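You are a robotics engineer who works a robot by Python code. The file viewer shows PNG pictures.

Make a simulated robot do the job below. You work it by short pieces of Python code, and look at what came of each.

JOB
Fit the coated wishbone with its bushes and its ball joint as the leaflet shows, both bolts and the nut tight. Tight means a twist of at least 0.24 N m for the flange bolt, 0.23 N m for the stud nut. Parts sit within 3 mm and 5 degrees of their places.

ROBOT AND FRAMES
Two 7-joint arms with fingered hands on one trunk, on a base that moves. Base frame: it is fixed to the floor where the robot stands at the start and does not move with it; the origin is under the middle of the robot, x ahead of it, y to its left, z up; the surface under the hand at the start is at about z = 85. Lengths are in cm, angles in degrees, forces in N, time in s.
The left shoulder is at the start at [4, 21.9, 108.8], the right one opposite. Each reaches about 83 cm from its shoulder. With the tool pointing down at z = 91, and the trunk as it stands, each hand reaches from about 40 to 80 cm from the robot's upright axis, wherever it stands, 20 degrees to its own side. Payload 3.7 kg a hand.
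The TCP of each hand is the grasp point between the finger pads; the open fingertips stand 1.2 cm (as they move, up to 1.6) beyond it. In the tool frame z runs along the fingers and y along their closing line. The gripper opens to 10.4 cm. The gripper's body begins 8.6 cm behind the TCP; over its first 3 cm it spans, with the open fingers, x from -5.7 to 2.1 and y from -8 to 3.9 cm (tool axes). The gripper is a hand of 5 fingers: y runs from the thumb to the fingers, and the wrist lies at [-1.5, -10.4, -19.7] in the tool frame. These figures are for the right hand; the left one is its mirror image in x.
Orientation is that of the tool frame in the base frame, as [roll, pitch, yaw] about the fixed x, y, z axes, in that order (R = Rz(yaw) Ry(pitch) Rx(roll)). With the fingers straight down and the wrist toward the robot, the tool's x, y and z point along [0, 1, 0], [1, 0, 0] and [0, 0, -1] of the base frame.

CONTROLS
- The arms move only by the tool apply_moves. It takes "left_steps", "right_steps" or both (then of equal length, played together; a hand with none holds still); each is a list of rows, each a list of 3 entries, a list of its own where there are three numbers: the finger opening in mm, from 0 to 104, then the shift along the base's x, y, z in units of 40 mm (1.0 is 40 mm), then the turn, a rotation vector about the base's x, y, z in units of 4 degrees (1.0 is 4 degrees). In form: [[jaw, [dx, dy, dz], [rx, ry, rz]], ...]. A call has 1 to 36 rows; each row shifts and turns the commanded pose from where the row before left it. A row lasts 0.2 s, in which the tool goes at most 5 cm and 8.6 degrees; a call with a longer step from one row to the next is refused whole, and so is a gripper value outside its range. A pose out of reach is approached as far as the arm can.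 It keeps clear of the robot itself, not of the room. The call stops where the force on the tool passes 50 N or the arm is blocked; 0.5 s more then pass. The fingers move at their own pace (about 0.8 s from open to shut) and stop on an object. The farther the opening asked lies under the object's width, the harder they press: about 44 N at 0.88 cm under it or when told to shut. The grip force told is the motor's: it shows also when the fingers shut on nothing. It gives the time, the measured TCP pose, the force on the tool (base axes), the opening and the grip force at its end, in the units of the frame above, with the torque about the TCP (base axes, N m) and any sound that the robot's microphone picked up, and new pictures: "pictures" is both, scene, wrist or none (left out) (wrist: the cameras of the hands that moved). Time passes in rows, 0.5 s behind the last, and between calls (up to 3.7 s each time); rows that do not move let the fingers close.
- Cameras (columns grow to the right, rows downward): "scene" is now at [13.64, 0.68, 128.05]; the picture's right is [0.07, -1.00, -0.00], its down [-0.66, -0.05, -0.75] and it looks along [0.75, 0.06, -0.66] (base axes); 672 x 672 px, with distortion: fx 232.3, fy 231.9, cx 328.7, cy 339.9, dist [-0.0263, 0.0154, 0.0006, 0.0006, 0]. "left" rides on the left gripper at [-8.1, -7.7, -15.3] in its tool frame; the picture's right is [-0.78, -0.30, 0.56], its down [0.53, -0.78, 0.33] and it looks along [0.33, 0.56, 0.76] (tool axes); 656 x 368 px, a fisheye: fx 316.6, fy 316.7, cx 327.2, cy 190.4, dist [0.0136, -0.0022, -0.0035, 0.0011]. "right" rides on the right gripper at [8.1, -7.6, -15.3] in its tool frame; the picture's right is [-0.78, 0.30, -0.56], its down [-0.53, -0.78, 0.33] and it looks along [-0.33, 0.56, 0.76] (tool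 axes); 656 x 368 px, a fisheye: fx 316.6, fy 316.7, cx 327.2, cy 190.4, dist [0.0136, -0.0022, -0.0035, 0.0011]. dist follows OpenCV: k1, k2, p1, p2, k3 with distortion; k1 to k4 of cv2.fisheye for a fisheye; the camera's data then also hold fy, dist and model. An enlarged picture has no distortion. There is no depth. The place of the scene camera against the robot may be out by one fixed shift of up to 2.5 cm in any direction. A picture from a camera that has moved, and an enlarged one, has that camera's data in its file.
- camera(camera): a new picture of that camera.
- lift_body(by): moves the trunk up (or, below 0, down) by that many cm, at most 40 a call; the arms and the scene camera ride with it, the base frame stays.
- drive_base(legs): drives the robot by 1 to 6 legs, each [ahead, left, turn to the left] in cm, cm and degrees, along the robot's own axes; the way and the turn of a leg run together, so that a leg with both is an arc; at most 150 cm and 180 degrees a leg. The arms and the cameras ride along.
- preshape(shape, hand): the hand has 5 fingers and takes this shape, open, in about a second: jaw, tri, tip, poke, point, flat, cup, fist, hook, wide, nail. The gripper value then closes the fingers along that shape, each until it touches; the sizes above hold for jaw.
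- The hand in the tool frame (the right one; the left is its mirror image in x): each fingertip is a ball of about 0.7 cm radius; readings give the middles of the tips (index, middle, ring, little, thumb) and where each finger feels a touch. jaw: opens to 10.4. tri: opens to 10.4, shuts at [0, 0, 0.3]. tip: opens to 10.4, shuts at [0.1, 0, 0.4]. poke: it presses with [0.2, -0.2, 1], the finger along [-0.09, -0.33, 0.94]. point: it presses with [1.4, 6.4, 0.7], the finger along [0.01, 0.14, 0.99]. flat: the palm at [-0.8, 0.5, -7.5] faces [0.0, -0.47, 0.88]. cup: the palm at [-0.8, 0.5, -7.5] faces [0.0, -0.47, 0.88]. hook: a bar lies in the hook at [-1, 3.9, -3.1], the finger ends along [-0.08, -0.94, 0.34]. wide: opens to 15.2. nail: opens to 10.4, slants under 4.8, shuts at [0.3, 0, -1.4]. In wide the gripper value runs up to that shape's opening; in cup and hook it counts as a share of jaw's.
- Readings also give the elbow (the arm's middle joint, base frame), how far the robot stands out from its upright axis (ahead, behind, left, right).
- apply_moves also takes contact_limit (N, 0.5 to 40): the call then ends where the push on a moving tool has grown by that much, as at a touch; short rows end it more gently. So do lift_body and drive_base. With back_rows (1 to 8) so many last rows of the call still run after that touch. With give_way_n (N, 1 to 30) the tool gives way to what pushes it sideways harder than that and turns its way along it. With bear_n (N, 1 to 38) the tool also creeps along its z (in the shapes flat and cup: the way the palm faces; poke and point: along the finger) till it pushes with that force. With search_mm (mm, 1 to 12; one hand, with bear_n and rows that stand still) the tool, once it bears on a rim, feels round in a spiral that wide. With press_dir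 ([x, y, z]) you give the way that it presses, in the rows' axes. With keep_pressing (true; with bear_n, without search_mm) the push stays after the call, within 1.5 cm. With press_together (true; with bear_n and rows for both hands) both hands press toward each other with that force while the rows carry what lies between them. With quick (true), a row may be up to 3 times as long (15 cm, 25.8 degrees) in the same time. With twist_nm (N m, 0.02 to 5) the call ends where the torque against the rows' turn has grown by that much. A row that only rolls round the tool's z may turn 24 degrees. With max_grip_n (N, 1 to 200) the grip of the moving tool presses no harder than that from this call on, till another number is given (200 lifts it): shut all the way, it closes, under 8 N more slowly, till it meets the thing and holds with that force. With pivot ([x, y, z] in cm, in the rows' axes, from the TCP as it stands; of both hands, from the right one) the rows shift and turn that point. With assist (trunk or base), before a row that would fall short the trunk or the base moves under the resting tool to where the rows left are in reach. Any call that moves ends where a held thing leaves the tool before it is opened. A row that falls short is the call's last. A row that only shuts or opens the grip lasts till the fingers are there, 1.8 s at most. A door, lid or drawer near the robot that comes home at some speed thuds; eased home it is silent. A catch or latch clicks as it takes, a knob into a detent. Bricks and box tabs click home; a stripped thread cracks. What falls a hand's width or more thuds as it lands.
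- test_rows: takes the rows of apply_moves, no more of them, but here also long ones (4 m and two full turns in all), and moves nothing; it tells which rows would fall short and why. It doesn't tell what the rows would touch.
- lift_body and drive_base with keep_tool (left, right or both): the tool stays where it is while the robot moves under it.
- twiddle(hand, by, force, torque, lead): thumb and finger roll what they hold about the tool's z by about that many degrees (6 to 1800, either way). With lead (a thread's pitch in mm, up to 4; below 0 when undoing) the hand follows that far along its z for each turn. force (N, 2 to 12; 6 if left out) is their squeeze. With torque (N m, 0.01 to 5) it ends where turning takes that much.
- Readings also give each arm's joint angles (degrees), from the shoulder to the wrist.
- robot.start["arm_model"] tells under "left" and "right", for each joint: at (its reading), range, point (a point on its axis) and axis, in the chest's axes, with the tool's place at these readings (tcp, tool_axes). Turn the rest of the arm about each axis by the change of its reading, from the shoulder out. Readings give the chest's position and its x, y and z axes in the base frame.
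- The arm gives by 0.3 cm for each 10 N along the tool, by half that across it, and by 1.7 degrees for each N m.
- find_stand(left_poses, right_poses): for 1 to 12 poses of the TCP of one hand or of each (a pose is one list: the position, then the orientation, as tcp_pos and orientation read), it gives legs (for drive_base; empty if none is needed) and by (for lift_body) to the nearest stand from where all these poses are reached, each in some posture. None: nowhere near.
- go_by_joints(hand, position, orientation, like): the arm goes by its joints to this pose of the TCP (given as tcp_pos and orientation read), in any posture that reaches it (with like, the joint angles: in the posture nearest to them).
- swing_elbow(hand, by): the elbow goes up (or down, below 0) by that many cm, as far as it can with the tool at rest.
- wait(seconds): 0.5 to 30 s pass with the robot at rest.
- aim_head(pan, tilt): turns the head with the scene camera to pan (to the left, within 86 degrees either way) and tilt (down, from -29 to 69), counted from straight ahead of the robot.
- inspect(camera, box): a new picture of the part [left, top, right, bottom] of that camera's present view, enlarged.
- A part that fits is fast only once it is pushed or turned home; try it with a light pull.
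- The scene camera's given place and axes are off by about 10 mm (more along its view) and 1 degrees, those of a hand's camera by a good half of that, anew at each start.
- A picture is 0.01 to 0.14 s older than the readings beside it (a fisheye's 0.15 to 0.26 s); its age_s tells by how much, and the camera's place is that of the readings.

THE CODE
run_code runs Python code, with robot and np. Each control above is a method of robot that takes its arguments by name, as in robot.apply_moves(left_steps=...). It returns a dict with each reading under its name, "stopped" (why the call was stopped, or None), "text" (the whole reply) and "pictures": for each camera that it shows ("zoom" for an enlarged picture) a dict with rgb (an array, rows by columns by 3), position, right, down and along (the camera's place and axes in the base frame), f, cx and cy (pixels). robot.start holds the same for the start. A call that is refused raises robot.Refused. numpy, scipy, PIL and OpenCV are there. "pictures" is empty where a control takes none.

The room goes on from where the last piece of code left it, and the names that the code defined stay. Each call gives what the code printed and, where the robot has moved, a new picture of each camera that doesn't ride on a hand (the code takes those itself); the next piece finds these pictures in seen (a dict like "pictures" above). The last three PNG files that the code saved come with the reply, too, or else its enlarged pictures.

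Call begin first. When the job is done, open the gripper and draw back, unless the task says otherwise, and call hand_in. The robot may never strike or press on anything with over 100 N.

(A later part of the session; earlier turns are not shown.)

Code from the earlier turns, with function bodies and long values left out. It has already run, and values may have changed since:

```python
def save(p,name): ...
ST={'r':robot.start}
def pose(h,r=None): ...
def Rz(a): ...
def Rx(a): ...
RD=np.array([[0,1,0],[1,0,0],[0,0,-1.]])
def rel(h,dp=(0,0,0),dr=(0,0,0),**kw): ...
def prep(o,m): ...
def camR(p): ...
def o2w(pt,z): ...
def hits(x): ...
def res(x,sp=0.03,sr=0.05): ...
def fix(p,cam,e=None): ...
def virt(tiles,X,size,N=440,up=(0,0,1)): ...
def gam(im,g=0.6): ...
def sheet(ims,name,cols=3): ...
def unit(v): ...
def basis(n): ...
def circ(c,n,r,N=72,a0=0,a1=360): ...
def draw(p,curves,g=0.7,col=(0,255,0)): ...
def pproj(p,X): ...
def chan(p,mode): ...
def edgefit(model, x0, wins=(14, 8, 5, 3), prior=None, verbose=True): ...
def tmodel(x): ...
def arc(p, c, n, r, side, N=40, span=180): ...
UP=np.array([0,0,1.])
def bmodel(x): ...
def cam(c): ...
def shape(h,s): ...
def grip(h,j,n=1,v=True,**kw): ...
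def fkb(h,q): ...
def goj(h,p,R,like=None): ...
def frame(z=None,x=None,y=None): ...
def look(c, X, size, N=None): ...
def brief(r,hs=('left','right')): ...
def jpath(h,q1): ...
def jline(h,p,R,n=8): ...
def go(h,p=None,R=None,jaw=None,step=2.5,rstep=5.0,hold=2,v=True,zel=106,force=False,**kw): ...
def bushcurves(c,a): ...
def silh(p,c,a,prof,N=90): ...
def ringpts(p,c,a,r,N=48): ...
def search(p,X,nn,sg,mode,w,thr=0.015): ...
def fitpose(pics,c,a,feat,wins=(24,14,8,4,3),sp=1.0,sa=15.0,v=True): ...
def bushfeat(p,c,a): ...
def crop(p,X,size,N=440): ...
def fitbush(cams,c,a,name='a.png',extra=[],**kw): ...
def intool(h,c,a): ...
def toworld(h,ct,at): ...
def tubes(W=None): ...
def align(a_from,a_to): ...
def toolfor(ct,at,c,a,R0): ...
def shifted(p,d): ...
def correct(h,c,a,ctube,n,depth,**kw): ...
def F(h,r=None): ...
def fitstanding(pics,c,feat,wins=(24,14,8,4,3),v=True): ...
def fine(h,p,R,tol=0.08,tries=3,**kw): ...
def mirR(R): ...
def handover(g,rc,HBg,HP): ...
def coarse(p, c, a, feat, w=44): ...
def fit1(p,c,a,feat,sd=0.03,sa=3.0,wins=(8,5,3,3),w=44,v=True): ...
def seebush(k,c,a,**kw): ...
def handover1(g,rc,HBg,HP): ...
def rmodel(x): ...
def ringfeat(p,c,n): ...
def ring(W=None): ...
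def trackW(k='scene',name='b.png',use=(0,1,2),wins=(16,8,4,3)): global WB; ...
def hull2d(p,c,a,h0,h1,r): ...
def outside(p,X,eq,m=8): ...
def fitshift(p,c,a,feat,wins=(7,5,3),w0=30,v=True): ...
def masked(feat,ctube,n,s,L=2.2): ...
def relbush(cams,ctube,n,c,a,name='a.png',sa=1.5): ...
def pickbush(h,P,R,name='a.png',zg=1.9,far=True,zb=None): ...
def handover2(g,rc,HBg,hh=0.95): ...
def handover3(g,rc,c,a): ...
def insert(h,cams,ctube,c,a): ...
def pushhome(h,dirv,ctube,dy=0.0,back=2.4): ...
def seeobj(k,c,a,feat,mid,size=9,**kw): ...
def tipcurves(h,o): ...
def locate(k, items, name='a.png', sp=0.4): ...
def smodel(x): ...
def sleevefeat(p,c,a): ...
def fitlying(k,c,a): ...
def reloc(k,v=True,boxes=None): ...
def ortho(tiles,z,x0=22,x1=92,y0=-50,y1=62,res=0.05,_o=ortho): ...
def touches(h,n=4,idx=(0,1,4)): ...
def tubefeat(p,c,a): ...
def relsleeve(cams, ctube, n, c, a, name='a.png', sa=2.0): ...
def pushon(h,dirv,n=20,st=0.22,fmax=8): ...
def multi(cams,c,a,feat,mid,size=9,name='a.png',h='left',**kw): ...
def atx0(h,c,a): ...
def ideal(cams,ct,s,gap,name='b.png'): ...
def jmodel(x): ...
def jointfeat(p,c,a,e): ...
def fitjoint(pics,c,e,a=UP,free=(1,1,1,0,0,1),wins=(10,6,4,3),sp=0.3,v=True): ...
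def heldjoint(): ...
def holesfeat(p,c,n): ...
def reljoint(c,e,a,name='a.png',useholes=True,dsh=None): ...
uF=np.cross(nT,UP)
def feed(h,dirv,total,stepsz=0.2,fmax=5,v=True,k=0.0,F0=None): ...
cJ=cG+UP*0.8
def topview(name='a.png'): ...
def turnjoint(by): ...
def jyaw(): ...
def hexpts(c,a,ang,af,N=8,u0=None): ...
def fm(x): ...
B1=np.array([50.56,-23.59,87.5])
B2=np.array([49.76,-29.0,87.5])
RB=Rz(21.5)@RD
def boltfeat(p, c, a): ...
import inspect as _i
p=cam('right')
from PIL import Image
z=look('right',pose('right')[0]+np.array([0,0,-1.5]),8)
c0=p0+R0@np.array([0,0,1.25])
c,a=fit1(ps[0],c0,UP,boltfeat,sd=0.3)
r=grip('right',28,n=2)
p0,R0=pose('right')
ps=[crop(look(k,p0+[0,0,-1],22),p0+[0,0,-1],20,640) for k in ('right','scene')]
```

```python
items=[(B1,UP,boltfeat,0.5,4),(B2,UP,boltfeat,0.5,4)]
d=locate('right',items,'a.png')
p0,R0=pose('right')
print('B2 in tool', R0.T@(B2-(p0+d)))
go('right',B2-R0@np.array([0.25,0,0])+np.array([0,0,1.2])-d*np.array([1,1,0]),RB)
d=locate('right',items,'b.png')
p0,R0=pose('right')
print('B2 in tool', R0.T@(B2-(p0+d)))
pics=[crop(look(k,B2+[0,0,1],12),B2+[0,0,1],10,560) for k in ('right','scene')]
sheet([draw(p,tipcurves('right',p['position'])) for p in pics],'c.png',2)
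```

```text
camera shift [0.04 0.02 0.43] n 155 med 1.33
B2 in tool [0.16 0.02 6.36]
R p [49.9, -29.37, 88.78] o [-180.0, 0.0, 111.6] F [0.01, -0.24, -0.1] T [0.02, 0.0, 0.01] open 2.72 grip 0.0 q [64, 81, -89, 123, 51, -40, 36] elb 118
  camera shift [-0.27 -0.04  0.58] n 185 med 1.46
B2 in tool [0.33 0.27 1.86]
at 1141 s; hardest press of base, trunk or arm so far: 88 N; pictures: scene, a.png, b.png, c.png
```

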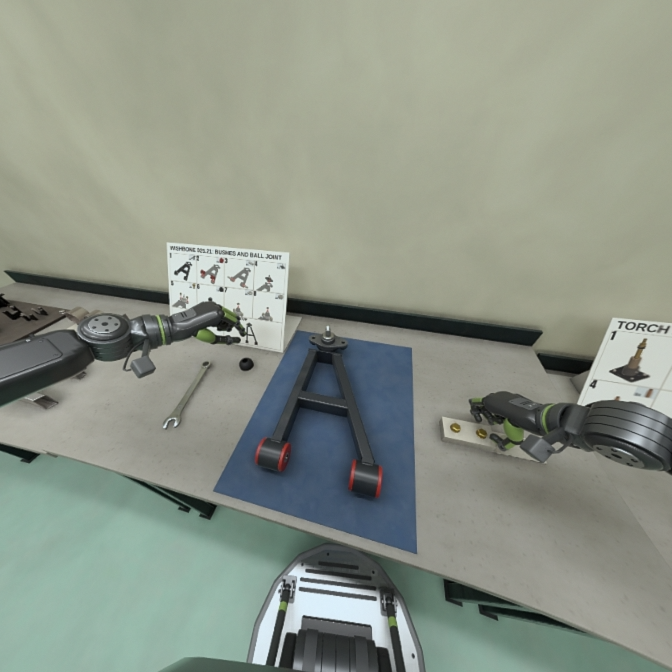

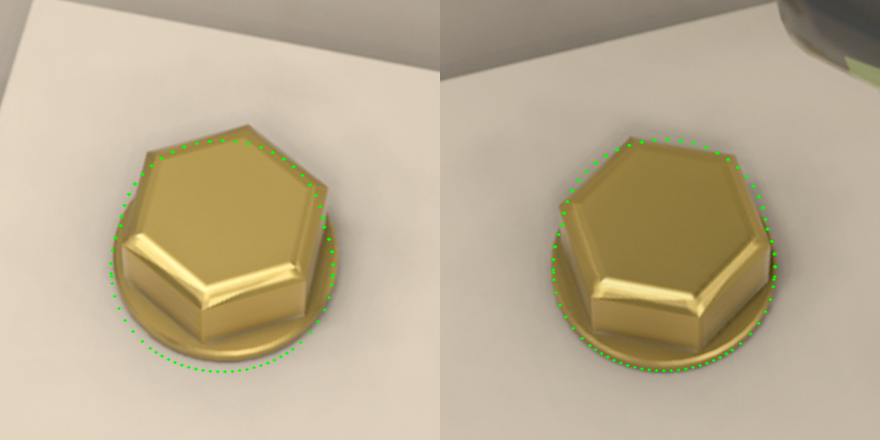

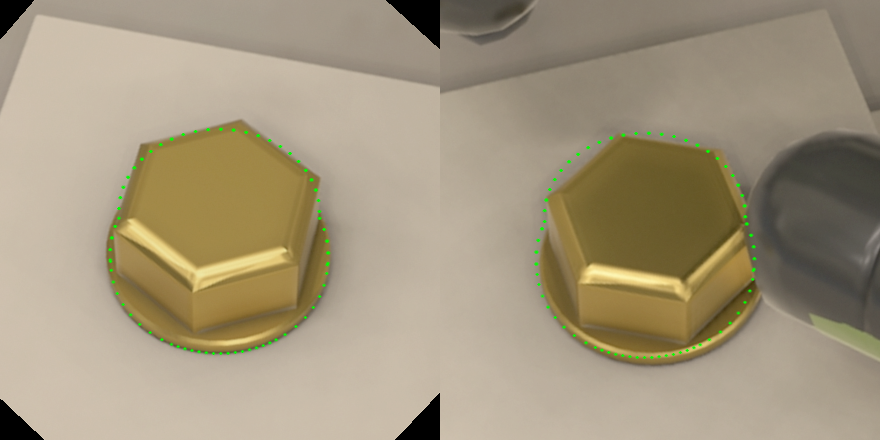

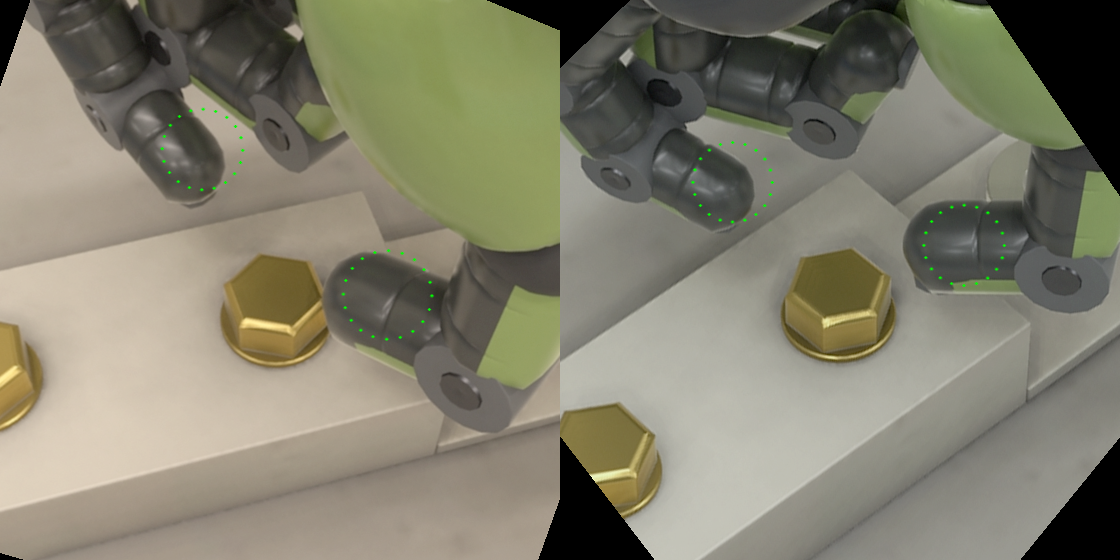

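```python
def ray(p,u,v):
    d=p['along']+p['right']*(u-p['cx'])/p['f']+p['down']*(v-p['cy'])/p['f']; return p['position'],unit(d)
def tri2(pics,uvs):
    A=np.zeros((3,3));b=np.zeros(3);rs=[ray(p,*uv) for p,uv in zip(pics,uvs)]
    for o,d in rs: M=np.eye(3)-np.outer(d,d); A+=M; b+=M@o
    X=np.linalg.solve(A,b); return X,[round(float(np.linalg.norm(np.cross(X-o,d))),2) for o,d in rs]
p0,R0=pose('right')
for nm,uv in [('head',[(274,286),(278,281)]),('index',[(187,165),(157,190)]),('thumb',[(368,295),(385,243)])]:
    X,e=tri2(pics,uv); print(nm,X,e,R0.T@(X-p0))
print([R0.T@(p['position']-p0) for p in pics])
print(ST['r']['right_fingertips'])
xx,o0=reloc('right')
```

```text
head [ 49.63 -28.82  88.68] [0.05, 0.05] [ 0.61 -0.05  0.1 ]
index [ 51.87 -28.17  89.96] [0.11, 0.11] [ 0.39  2.27 -1.18]
thumb [ 47.89 -29.67  90.25] [0.08, 0.08] [ 0.46 -1.98 -1.47]
[array([  8.28,  -7.68, -15.36]), array([ 38.84, -12.85, -49.12])]
[[0.22, 2.07, -1.45], [-0.95, -0.39, -4.69], [-2.5, -0.77, -5.47], [-3.52, -0.79, -6.07], [0.24, -2.21, -1.36]]
  reloc right n 164 shift [-0.04 -0.02  0.17] rot [ 0.12 -0.02 -0.  ] sd [0.01 0.02 0.01 0.04 0.01 0.01] spread [19.25  6.27]
at 1141 s; hardest press of base, trunk or arm so far: 88 N; pictures: 1781_zoom.png, 1782_zoom.png, 1783_zoom.png
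```

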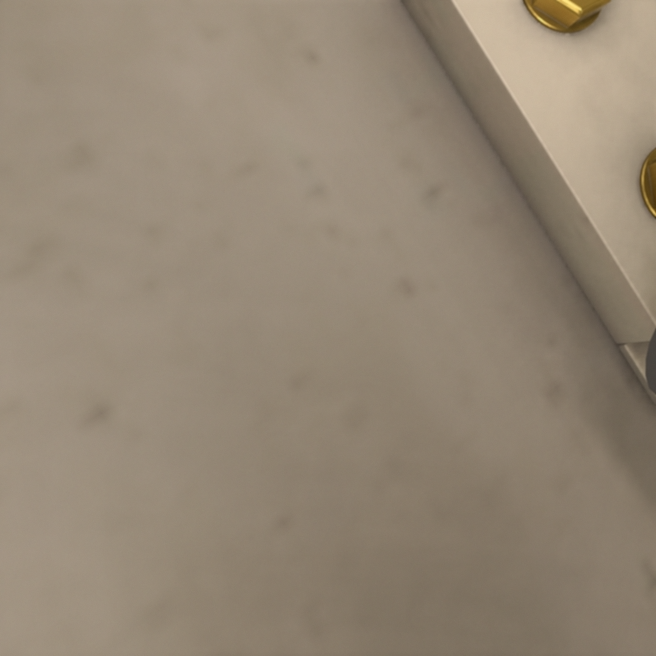

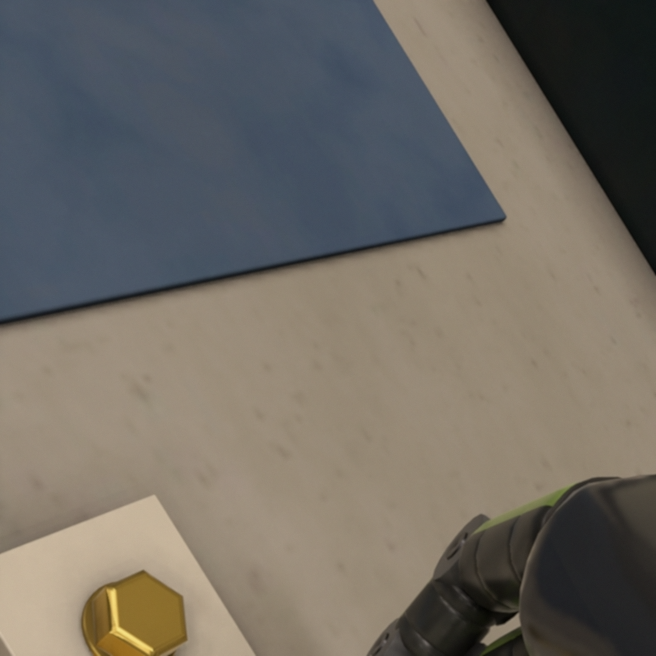

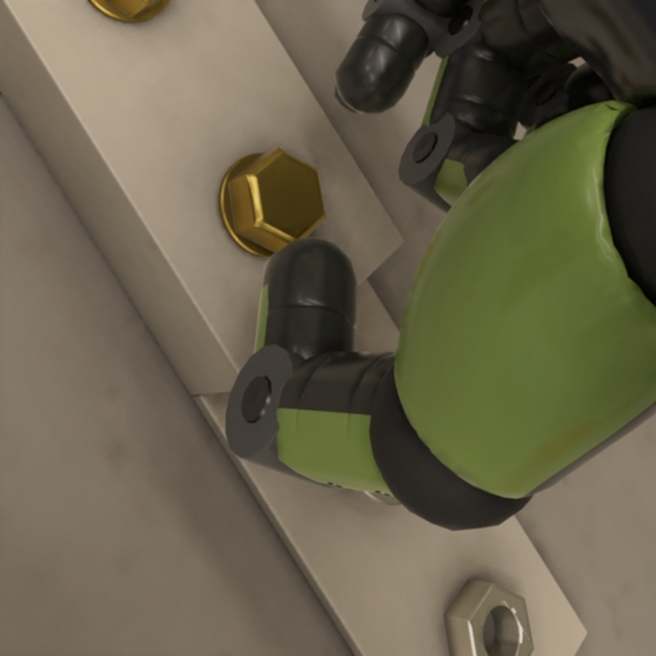

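```python
p0,R0=pose('right')
go('right',p0+R0@np.array([0.17,-0.12,0.9]),RB)
feed('right',-UP,1.3,stepsz=0.2,fmax=2.5)
pics=[crop(look(k,B2+[0,0,1],10),B2+[0,0,1],8,560) for k in ('right','scene')]
sheet([gam(p['rgb'],0.7) for p in pics],'c.png',2)
print(ST['r']['right_fingertips'],ST['r'].get('right_touch'))
```

```text
R p [50.08, -29.2, 87.84] o [-180.0, 0.0, 111.7] F [0.3, -0.43, 0.11] T [0.02, 0.06, 0.0] open 2.72 grip 0.0 q [63, 80, -89, 122, 49, -39, 37] elb 118
 0.19:0.0(0.1,-0.1) 0.43:0.1(0.3,0.1) 0.60:0.0(-0.1,-0.2) 0.78:-0.1(0.2,0.1) 1.05:-0.3(-0.1,-0.1) 1.15:-2.4(-0.3,-0.2)
[[0.22, 2.07, -1.45], [-0.95, -0.39, -4.69], [-2.5, -0.77, -5.47], [-3.52, -0.79, -6.07], [0.25, -2.24, -1.45]] [[0.59, 1.69, -0.69], None, None, None, None]
at 1148 s; hardest press of base, trunk or arm so far: 88 N; pictures: scene, c.png
```

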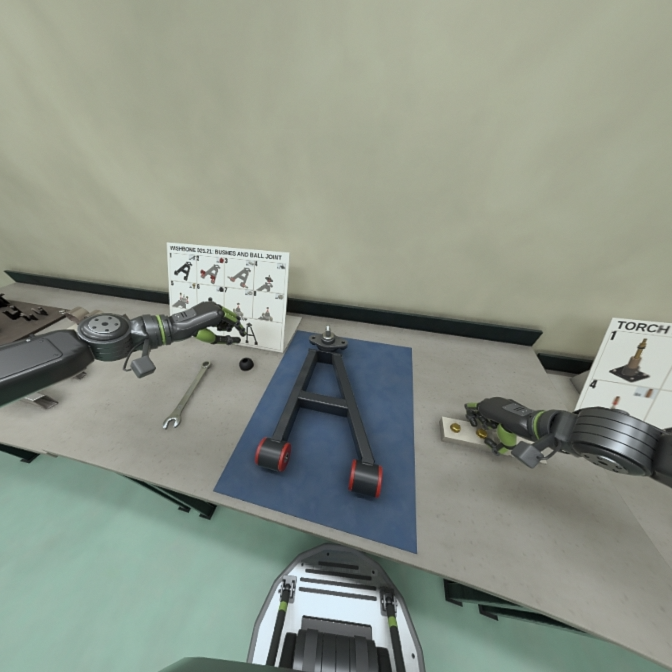

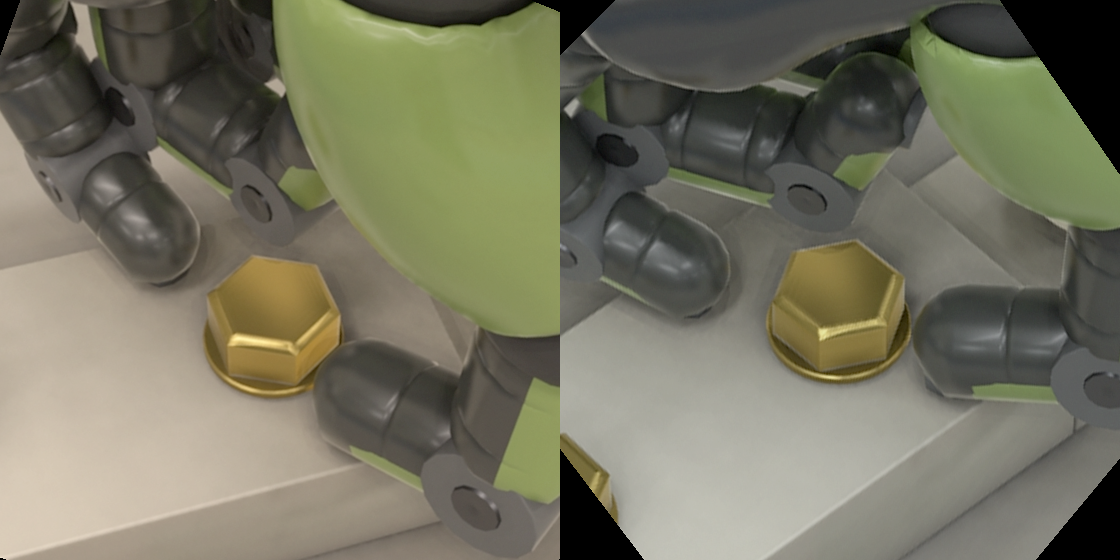

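```python
grip('right',5,max_grip_n=7)
touches('right',n=2)
grip('right',4,max_grip_n=12)
touches('right',n=3)
pics=[crop(look(k,B2+[0,0,1],10),B2+[0,0,1],6,560) for k in ('right','scene')]
sheet([gam(p['rgb'],0.7) for p in pics],'c.png',2)
```

```text
R p [49.82, -29.24, 86.69] o [179.9, -0.1, 111.6] F [0.17, -0.31, 2.56] T [0.0, 0.04, -0.01] open 1.83 grip 6.8 q [62, 80, -90, 122, 46, -38, 39] elb 117
   right_touch : [[-0.03, 1.19, -0.74], None, None, None, [-0.12, -0.91, -0.84]]
   tips [[0.29, 1.58, -1.44], [-0.9, -0.47, -5.28], [-2.45, -0.72, -6.03], [-3.58, -0.65, -6.52], [0.26, -1.64, -1.48]]
  touch [[-0.01, 1.2, -0.8], [nan, nan, nan], [-0.04, -1.0, -0.8]] tips [[0.29, 1.58, -1.44], [-0.94, -0.33, -5.69], [0.26, -1.64, -1.48]] open 1.76 grip 7.0 F [ 0.31 -0.43  2.42] 
R p [49.84, -29.26, 86.69] o [179.9, -0.1, 111.6] F [0.15, -0.23, 2.33] T [0.01, 0.0, -0.03] open 1.76 grip 12.0 q [62, 80, -90, 122, 46, -38, 39] elb 117
   right_touch : [[0.05, 1.07, -0.91], None, None, None, [-0.05, -0.96, -0.73]]
   tips [[0.38, 1.6, -1.41], [-0.93, -0.27, -5.77], [-2.48, -0.37, -6.47], [-3.71, -0.59, -6.99], [0.26, -1.64, -1.48]]
  touch [[0.01, 1.11, -0.78], [nan, nan, nan], [-0.07, -0.97, -0.84]] tips [[0.38, 1.6, -1.41], [-0.93, -0.27, -5.77], [0.26, -1.64, -1.48]] open 1.74 grip 11.7 F [ 0.44 -0.63  2.76]
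at 1152 s; hardest press of base, trunk or arm so far: 88 N; pictures: scene, c.png
```

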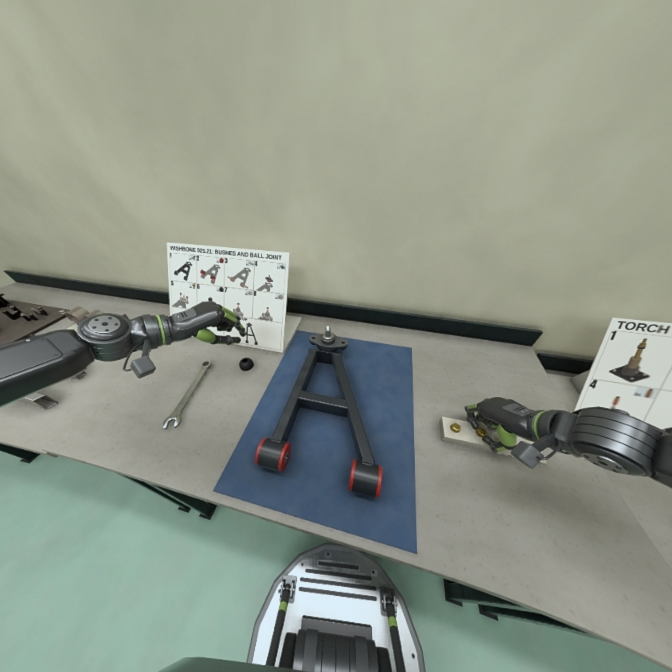

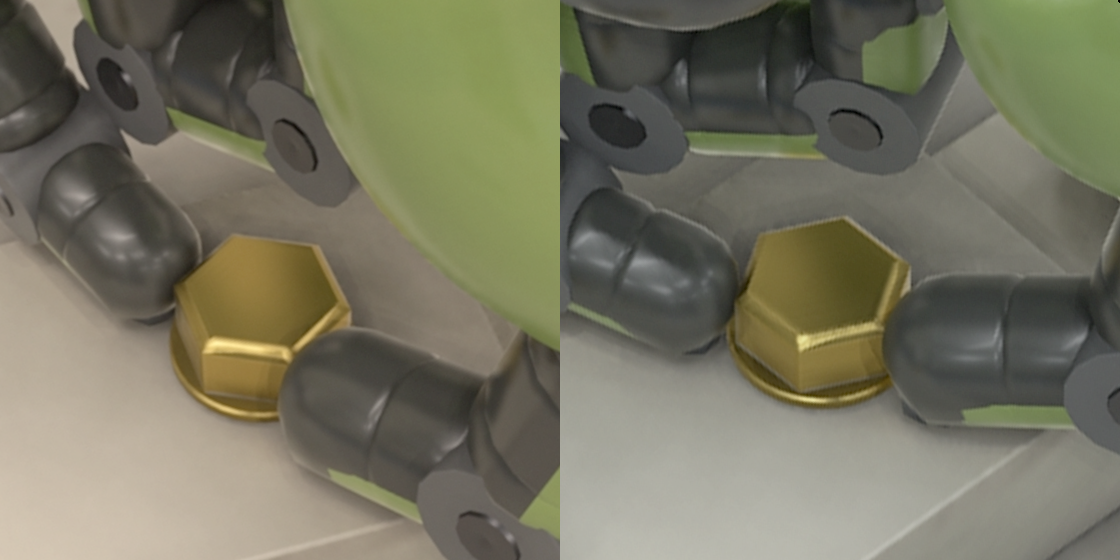

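```python
grip('right',26)
p0,R0=pose('right')
rel('right',R0@np.array([-0.27,0.03,0])+np.array([0,0,0.3]),hold=1)
feed('right',-UP,0.7,stepsz=0.15,fmax=2.0)
grip('right',4,max_grip_n=7)
touches('right',n=3)
pics=[crop(look(k,B2+[0,0,1],10),B2+[0,0,1],6,560) for k in ('right','scene')]
sheet([gam(p['rgb'],0.7) for p in pics],'c.png',2)
```

```text
R p [49.82, -29.2, 86.65] o [179.9, 0.0, 111.6] F [0.6, -0.6, 2.33] T [0.01, -0.02, 0.02] open 2.63 grip 0.0 q [62, 80, -90, 122, 46, -38, 39] elb 117
   right_touch : [[0.65, 1.96, -0.82], None, None, None, [0.09, -2.09, -0.81]]
   tips [[0.42, 1.97, -1.49], [-0.93, -0.27, -5.77], [-2.48, -0.37, -6.47], [-3.71, -0.59, -6.99], [0.33, -2.04, -1.66]]
R p [50.01, -29.19, 86.99] o [179.9, 0.0, 111.5] F [0.3, -0.1, 0.6] T [0.02, 0.02, 0.02] open 2.59 grip 0.1 q [62, 80, -89, 122, 48, -38, 38] elb 117
 0.16:0.0(-0.3,0.1) 0.27:-1.4(-0.0,0.4) 0.26:-4.9(0.1,-1.2)
R p [50.14, -29.28, 86.57] o [179.8, 0.0, 111.7] F [0.45, -0.43, 4.95] T [0.06, 0.02, -0.01] open 1.79 grip 7.6 q [62, 80, -89, 121, 47, -37, 39] elb 117
   right_touch : [[0.49, 1.64, -0.84], None, None, None, [0.14, -1.7, -0.78]]
   tips [[0.27, 1.35, -1.38], [-0.91, -0.35, -4.86], [-2.52, -0.64, -5.59], [-3.69, -0.76, -6.13], [0.16, -1.8, -1.51]]
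  touch [[0.18, 1.01, -0.77], [nan, nan, nan], [0.11, -1.19, -0.83]] tips [[0.27, 1.35, -1.38], [-0.88, -0.36, -5.58], [0.31, -1.62, -1.49]] open 1.58 grip 6.6 F [-0.58 -1.11  5.26]
at 1160 s; hardest press of base, trunk or arm so far: 88 N; pictures: scene, c.png
```

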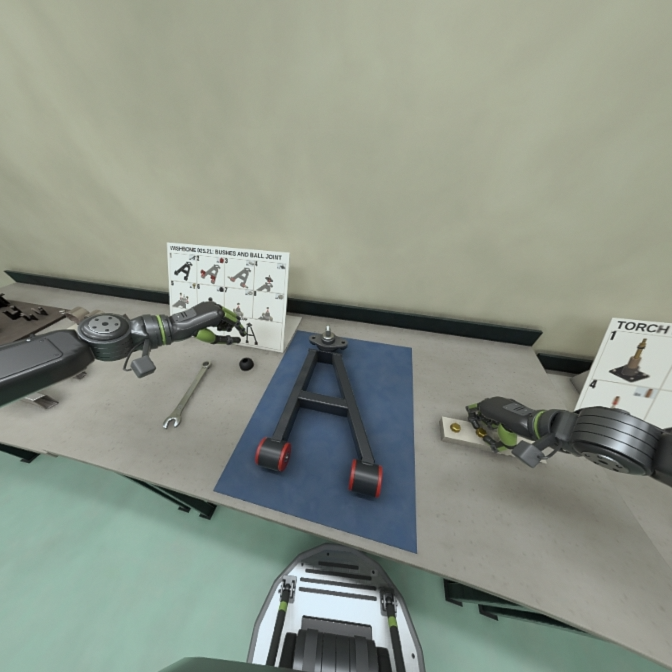

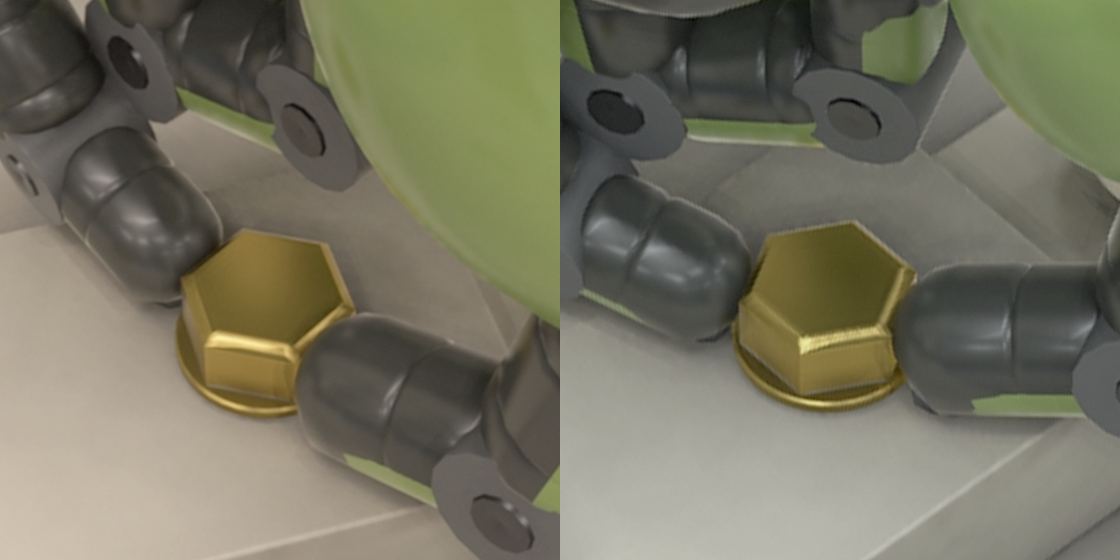

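```python
rel('right',(0,0,0.3),hold=1)
grip('right',4,max_grip_n=12)
touches('right',n=2)
rel('right',(0,0,0.9),hold=1)
touches('right',n=4)
pics=[crop(look(k,B2+[0,0,1],10),B2+[0,0,1],6,560) for k in ('right','scene')]
sheet([gam(p['rgb'],0.7) for p in pics],'c.png',2)
```

```text
R p [49.99, -29.41, 86.85] o [-179.9, 0.0, 111.7] F [-0.5, -0.6, -0.4] T [0.0, -0.02, 0.04] open 1.56 grip 3.5 q [62, 80, -89, 121, 47, -37, 38] elb 118
   right_touch : [[0.2, 0.83, -0.78], None, None, None, [0.19, -1.1, -0.82]]
R p [50.01, -29.42, 86.85] o [-179.9, 0.0, 111.6] F [-0.29, 0.06, -0.19] T [-0.02, 0.01, -0.01] open 1.51 grip 5.8 q [62, 80, -89, 121, 47, -37, 38] elb 118
   right_touch : [[0.11, 0.9, -0.8], None, None, None, [0.14, -1.15, -0.79]]
   tips [[0.34, 1.41, -1.32], [-0.88, -0.32, -5.71], [-2.51, -0.48, -6.4], [-3.7, -0.59, -6.93], [0.31, -1.62, -1.49]]
  touch [[0.11, 0.88, -0.8], [nan, nan, nan], [0.12, -1.04, -0.86]] tips [[0.34, 1.41, -1.32], [-0.96, -0.19, -5.72], [0.31, -1.62, -1.49]] open 1.51 grip 5.4 F [-0.04  0.07 -0.26] 
R p [49.88, -29.21, 87.93] o [180.0, 0.1, 111.6] F [-0.1, 0.2, -0.5] T [0.01, -0.01, 0.01] open 1.51 grip 5.0 q [63, 81, -89, 122, 49, -38, 37] elb 118
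   right_touch : [[0.07, 0.92, -0.81], None, None, None, [0.06, -1.1, -0.82]]
  touch [[0.12, 0.9, -0.79], [nan, nan, nan], [0.12, -1.1, -0.82]] tips [[0.34, 1.41, -1.32], [-0.96, -0.19, -5.72], [0.24, -1.67, -1.5]] open 1.51 grip 5.3 F [-0.29 -0.03  0.03]
at 1165 s; hardest press of base, trunk or arm so far: 88 N; pictures: scene, c.png
```

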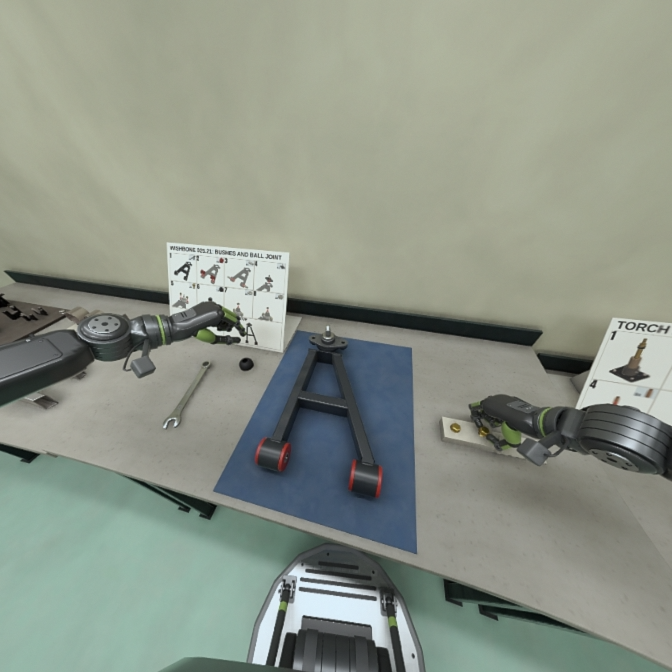

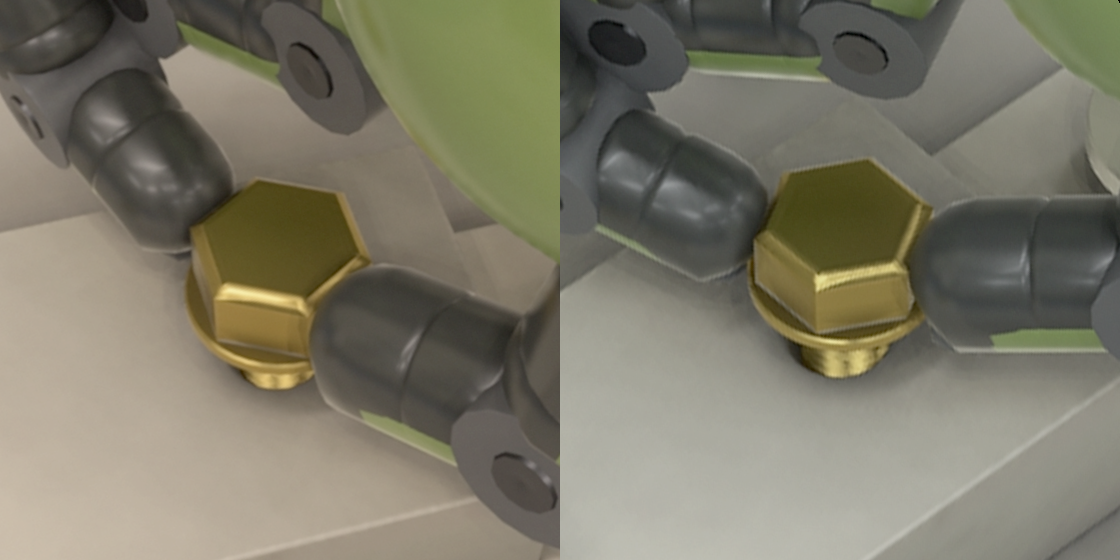

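```python
grip('right',0,max_grip_n=10)
touches('right',n=4)
rel('right',(0,0,0.8),hold=1)
touches('right',n=2)
p0,R0=pose('right')
c0=p0+R0@np.array([0.2,0,0])
pics=[crop(look(k,c0,10),c0,6,560) for k in ('right','scene')]
sheet([gam(p['rgb'],0.7) for p in pics],'c.png',2)
```

```text
R p [49.9, -29.19, 87.9] o [-179.9, 0.0, 111.6] F [-0.04, 0.04, -0.2] T [-0.02, -0.05, 0.0] open 1.57 grip 4.5 q [63, 81, -89, 122, 49, -38, 37] elb 118
   right_touch : [[-0.05, 0.95, -0.8], None, None, None, [0.01, -1.14, -0.82]]
   tips [[0.24, 1.37, -1.31], [-0.96, -0.19, -5.72], [-2.53, -0.42, -6.37], [-3.72, -0.55, -7.07], [0.18, -1.73, -1.37]]
  touch [[-0.1, 0.9, -0.8], [nan, nan, nan], [0.1, -1.12, -0.81]] tips [[0.24, 1.37, -1.31], [-0.89, -0.32, -5.62], [0.18, -1.73, -1.37]] open 1.57 grip 5.0 F [-0.24 -0.17  0.05] 
R p [49.98, -29.33, 88.48] o [180.0, 0.0, 111.6] F [-1.2, 0.0, -1.2] T [-0.01, 0.0, 0.02] open 1.57 grip 4.5 q [64, 81, -88, 123, 51, -39, 36] elb 118
   right_touch : [[-0.11, 0.85, -0.77], None, None, None, [0.08, -1.11, -0.84]]
  touch [[-0.12, 0.88, -0.78], [nan, nan, nan], [0.14, -1.14, -0.74]] tips [[0.24, 1.37, -1.31], [-0.89, -0.32, -5.62], [0.18, -1.73, -1.37]] open 1.57 grip 4.6 F [ 0.23 -0.49 -0.28]
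at 1169 s; hardest press of base, trunk or arm so far: 88 N; pictures: scene, c.png
```

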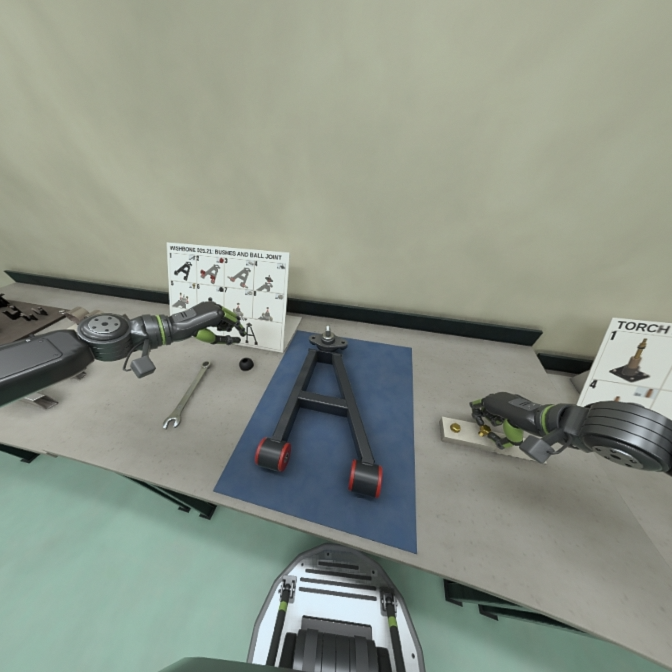

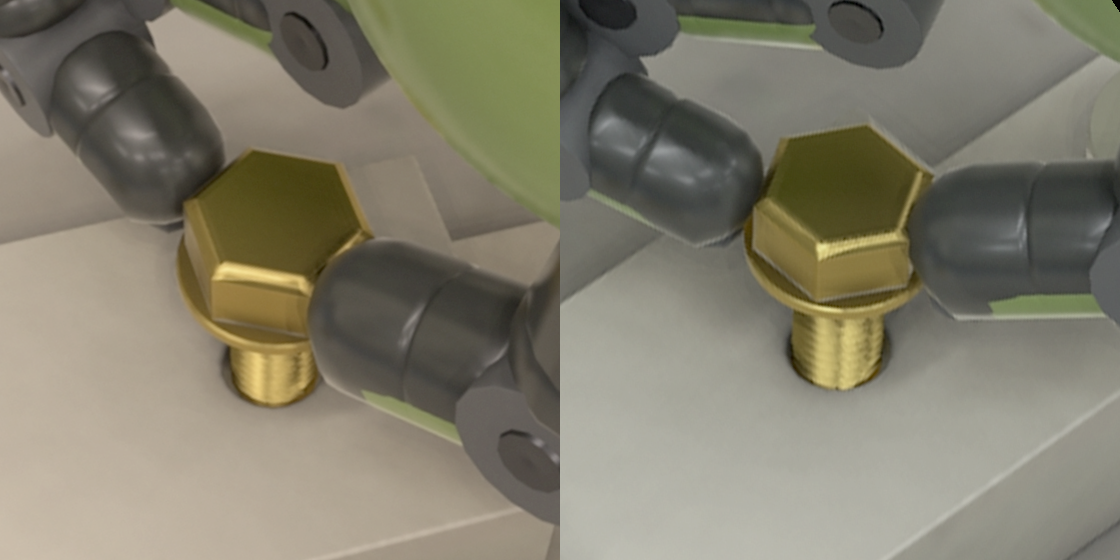

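```python
rel('right',(0,0,1.2),hold=1)
touches('right',n=2)
p0,R0=pose('right')
c0=p0+R0@np.array([0.1,0,0])
pics=[crop(look(k,c0,10),c0,6,560) for k in ('right','scene')]
sheet([gam(p['rgb'],0.7) for p in pics],'c.png',2)
```

```text
R p [49.88, -29.25, 89.85] o [180.0, 0.0, 111.7] F [0.7, -1.2, -0.1] T [0.01, 0.0, -0.01] open 1.45 grip 4.3 q [65, 82, -87, 124, 53, -41, 35] elb 118
   right_touch : [[0.08, 0.85, -0.79], None, None, None, [-0.03, -1.14, -0.82]]
  touch [[-0.02, 0.92, -0.79], [nan, nan, nan], [0.04, -1.12, -0.78]] tips [[0.28, 1.4, -1.27], [-0.89, -0.32, -5.62], [0.27, -1.65, -1.49]] open 1.45 grip 4.5 F [-0.05 -0.04  0.22]
at 1171 s; hardest press of base, trunk or arm so far: 88 N; pictures: scene, c.png
```

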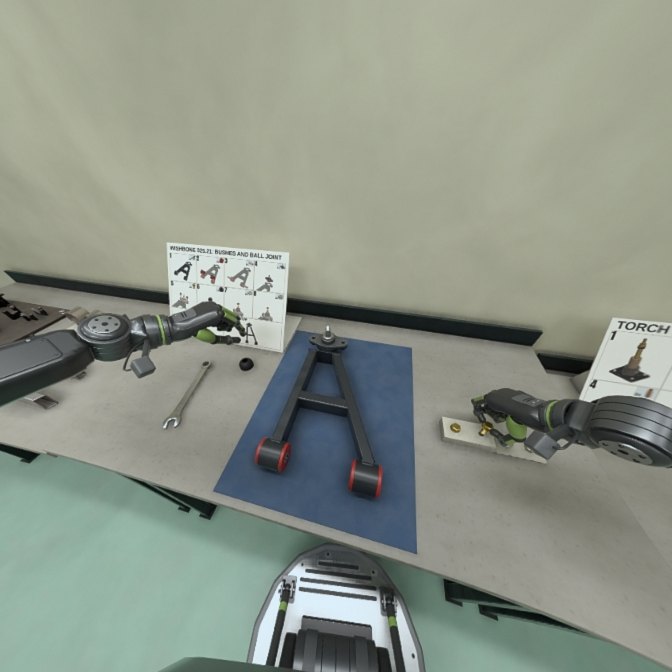

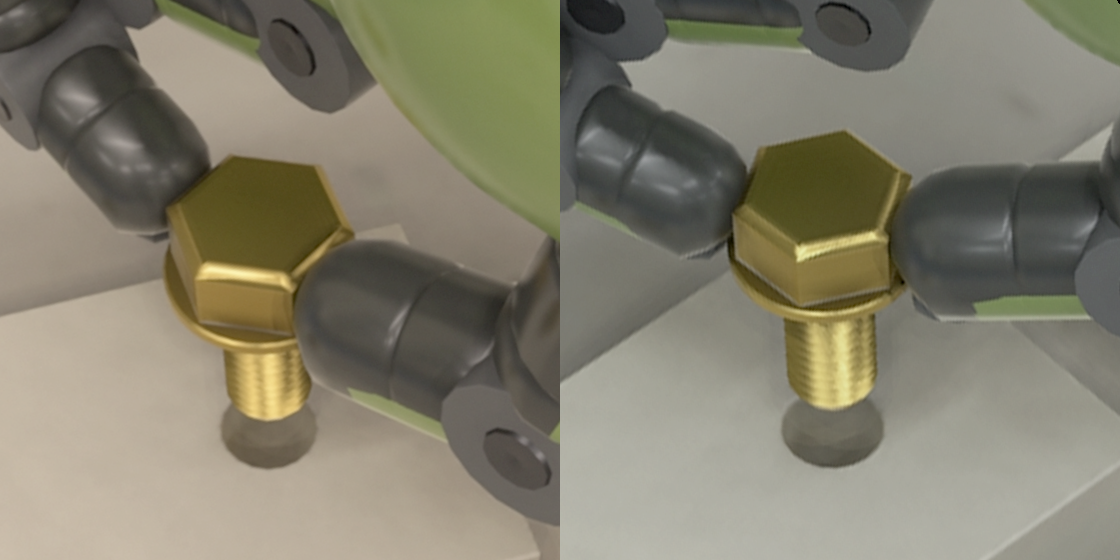

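```python
BL=2.0
def bolt2feat(p,c,a):
    out=[]
    v=unit(p['position']-c); w=unit(v-a*(v@a))
    # flange lower rim, near side
    X,nn=ringpts(p,c,a,1.04,72); k=(X-c)@w/1.04>np.cos(np.radians(55)); out.append((X[k],nn[k],0,'b'))
    X,nn=silh(p,c,a,[(-BL,0.40),(-BL+0.1,0.49),(-0.01,0.49)],48)
    # keep what the flange does not hide
    o=p['position']; t=((c-o)@a)/((X-o)@a); Y=o+(X-o)*t[:,None]; k=np.linalg.norm(Y-c,axis=1)>1.12
    out.append((X[k],nn[k],1,'b'))
    return out
cb=p0+R0@np.array([0.15,-0.1,-0.75]); ab=UP.copy()
for BL in (1.8,2.0,2.2):
    c,a=fitpose(pics,cb,ab,bolt2feat,wins=(24,14,8,4,3))
    print(BL,intool('right',c,a))
BL=2.0
c,a=fitpose(pics,cb,ab,bolt2feat,wins=(24,14,8,4,3))
sheet([draw(p,[f[0] for f in bolt2feat(p,c,a)+boltfeat(p,c,a)]) for p in pics],'c.png',2)
```

```text
fit n 92 med px 0.83 c [ 49.64 -28.96  90.8 ] a [-0.007, -0.104, 0.995]
1.8 (array([ 0.39, -0.12, -0.99]), array([-0.09, -0.05, -0.99]))
  fit n 121 med px 0.84 c [ 50.06 -29.16  90.24] a [0.13, -0.082, 0.988]
2.0 (array([ 0.05,  0.2 , -0.44]), array([-0.12,  0.09, -0.99]))
  fit n 128 med px 0.60 c [ 49.97 -29.07  90.49] a [0.075, -0.029, 0.997]
2.2 (array([ 0.17,  0.15, -0.68]), array([-0.05,  0.06, -1.  ]))
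  fit n 121 med px 0.84 c [ 50.06 -29.16  90.24] a [0.13, -0.082, 0.988]
at 1171 s; hardest press of base, trunk or arm so far: 88 N; pictures: c.png
```

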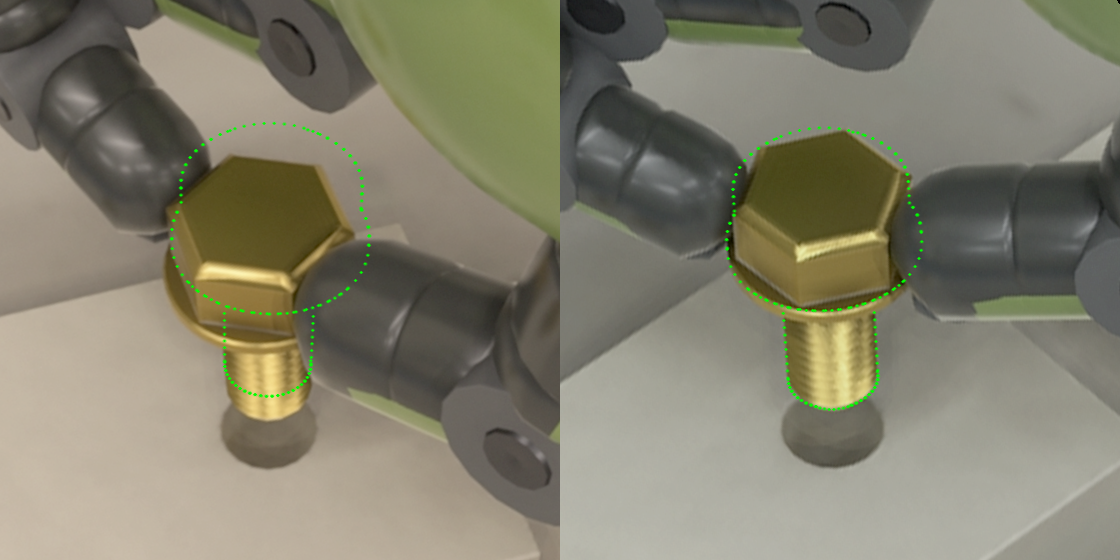

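```python
BL=2.2
cL,cR,nT=tubes()
hR=cJ-4.47*nT; hL=cJ+4.47*nT
print(cJ,hR,hL,nT,uF)
for yw in (-30,-8.5,5,21.5,35):
    print(yw); jline('right',hR+np.array([0,0,3.0]),Rz(yw)@RD,n=3)
```

```text
[73.6   7.19 91.22] [72.93  2.77 91.22] [74.26 11.61 91.22] [0.15 0.99 0.  ] [ 0.99 -0.15  0.  ]
-30
-8.5
5
21.5
35
at 1171 s; hardest press of base, trunk or arm so far: 88 N; pictures: none, as the robot has not moved
```

```python
for yw in (-30,-8.5,5,21.5,35):
    print(yw); 
    o=jline('right',hR+np.array([0,0,3.0]),Rz(yw)@RD,n=3); print(o)
```

```text
-30
[[ 68.3   54.13 -83.13 116.59  40.58 -68.1   65.97   0.01   0.1  113.64]
 [ 73.04  25.62 -82.39  93.35  38.35 -84.56  81.25   0.01   0.06 112.53]
 [ 78.52  -7.1  -81.44  45.88  38.11 -84.72  84.73   0.04   0.15 114.92]]
-8.5
[[ 68.95  55.83 -83.72 115.79  43.95 -62.29  57.74   0.01   0.08 114.1 ]
 [ 73.61  29.81 -83.11  95.18  41.83 -74.19  68.29   0.01   0.05 113.05]
 [ 78.13   1.77 -82.42  57.95  41.93 -74.55  69.26   0.02   0.09 114.58]]
5
[[ 69.5   56.73 -84.22 115.05  46.61 -58.8   52.15   0.01   0.06 114.39]
 [ 74.15  32.02 -83.66  95.22  45.47 -67.6   59.     0.01   0.04 113.45]
 [ 78.29   5.84 -82.88  61.32  46.77 -66.84  56.73   0.02   0.08 114.65]]
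21.5
[[ 70.28  57.64 -84.93 113.93  50.5  -54.83  44.77   0.01   0.05 114.75]
 [ 75.02  34.12 -84.48  94.13  51.87 -59.99  45.94   0.01   0.04 113.98]
 [ 78.65   9.13 -83.13  61.54  56.44 -57.86  37.2    0.02   0.08 114.87]]
35
[[ 70.96  58.2  -85.54 112.84  54.24 -51.89  38.23   0.01   0.04 115.03]
 [ 75.76  35.24 -85.11  92.32  58.9  -54.7   33.45   0.01   0.05 114.38]
 [ 78.65  10.14 -82.29  58.57  67.55 -53.    16.72   0.03   0.12 114.91]]
at 1171 s; hardest press of base, trunk or arm so far: 88 N; pictures: none, as the robot has not moved
```

```python
p0,R0=pose('right')
go('right',p0+np.array([0.5,0,0.6]),RB,step=0.6,hold=0)
go('right',np.array([66,-13,90.5]),RB,step=1.5,hold=0)
go('right',hR-5*nT+np.array([0,0,2.6]),RB,step=1.2)
touches('right',n=2)
p0,R0=pose('right')
mid=(p0+hR)/2
pics=[crop(look(k,mid,18),mid,16,600) for k in ('right','scene','left')]
sheet([gam(p['rgb'],0.6) for p in pics],'c.png',3)
```

```text
R p [50.52, -29.41, 90.31] o [-179.9, 0.0, 111.7] F [0.5, -0.2, 0.0] T [-0.03, -0.01, -0.02] open 1.45 grip 4.7 q [66, 82, -86, 123, 55, -42, 34] elb 118
   right_touch : [[0.0, 0.85, -0.82], None, None, None, [0.01, -1.05, -0.73]]
R p [65.82, -12.9, 90.56] o [179.8, 0.0, 111.5] F [-0.1, 0.3, -0.2] T [0.02, 0.01, 0.0] open 1.47 grip 4.3 q [73, 40, -86, 94, 53, -54, 41] elb 114
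   right_touch : [[0.17, 0.9, -0.82], None, None, None, [0.17, -1.12, -0.76]]
R p [72.22, -2.16, 93.75] o [-179.8, -0.1, 111.7] F [0.0, 0.16, -0.26] T [0.0, -0.01, 0.0] open 1.51 grip 4.6 q [78, 18, -84, 71, 57, -57, 38] elb 115
   right_touch : [[0.12, 0.93, -0.79], None, None, None, [0.21, -1.18, -0.82]]
  touch [[0.2, 0.94, -0.82], [nan, nan, nan], [0.18, -1.23, -0.77]] tips [[0.24, 1.38, -1.37], [-0.89, -0.32, -5.62], [0.31, -1.73, -1.35]] open 1.51 grip 4.5 F [ 0.25  0.24 -0.39]
at 1180 s; hardest press of base, trunk or arm so far: 88 N; pictures: scene, c.png
```

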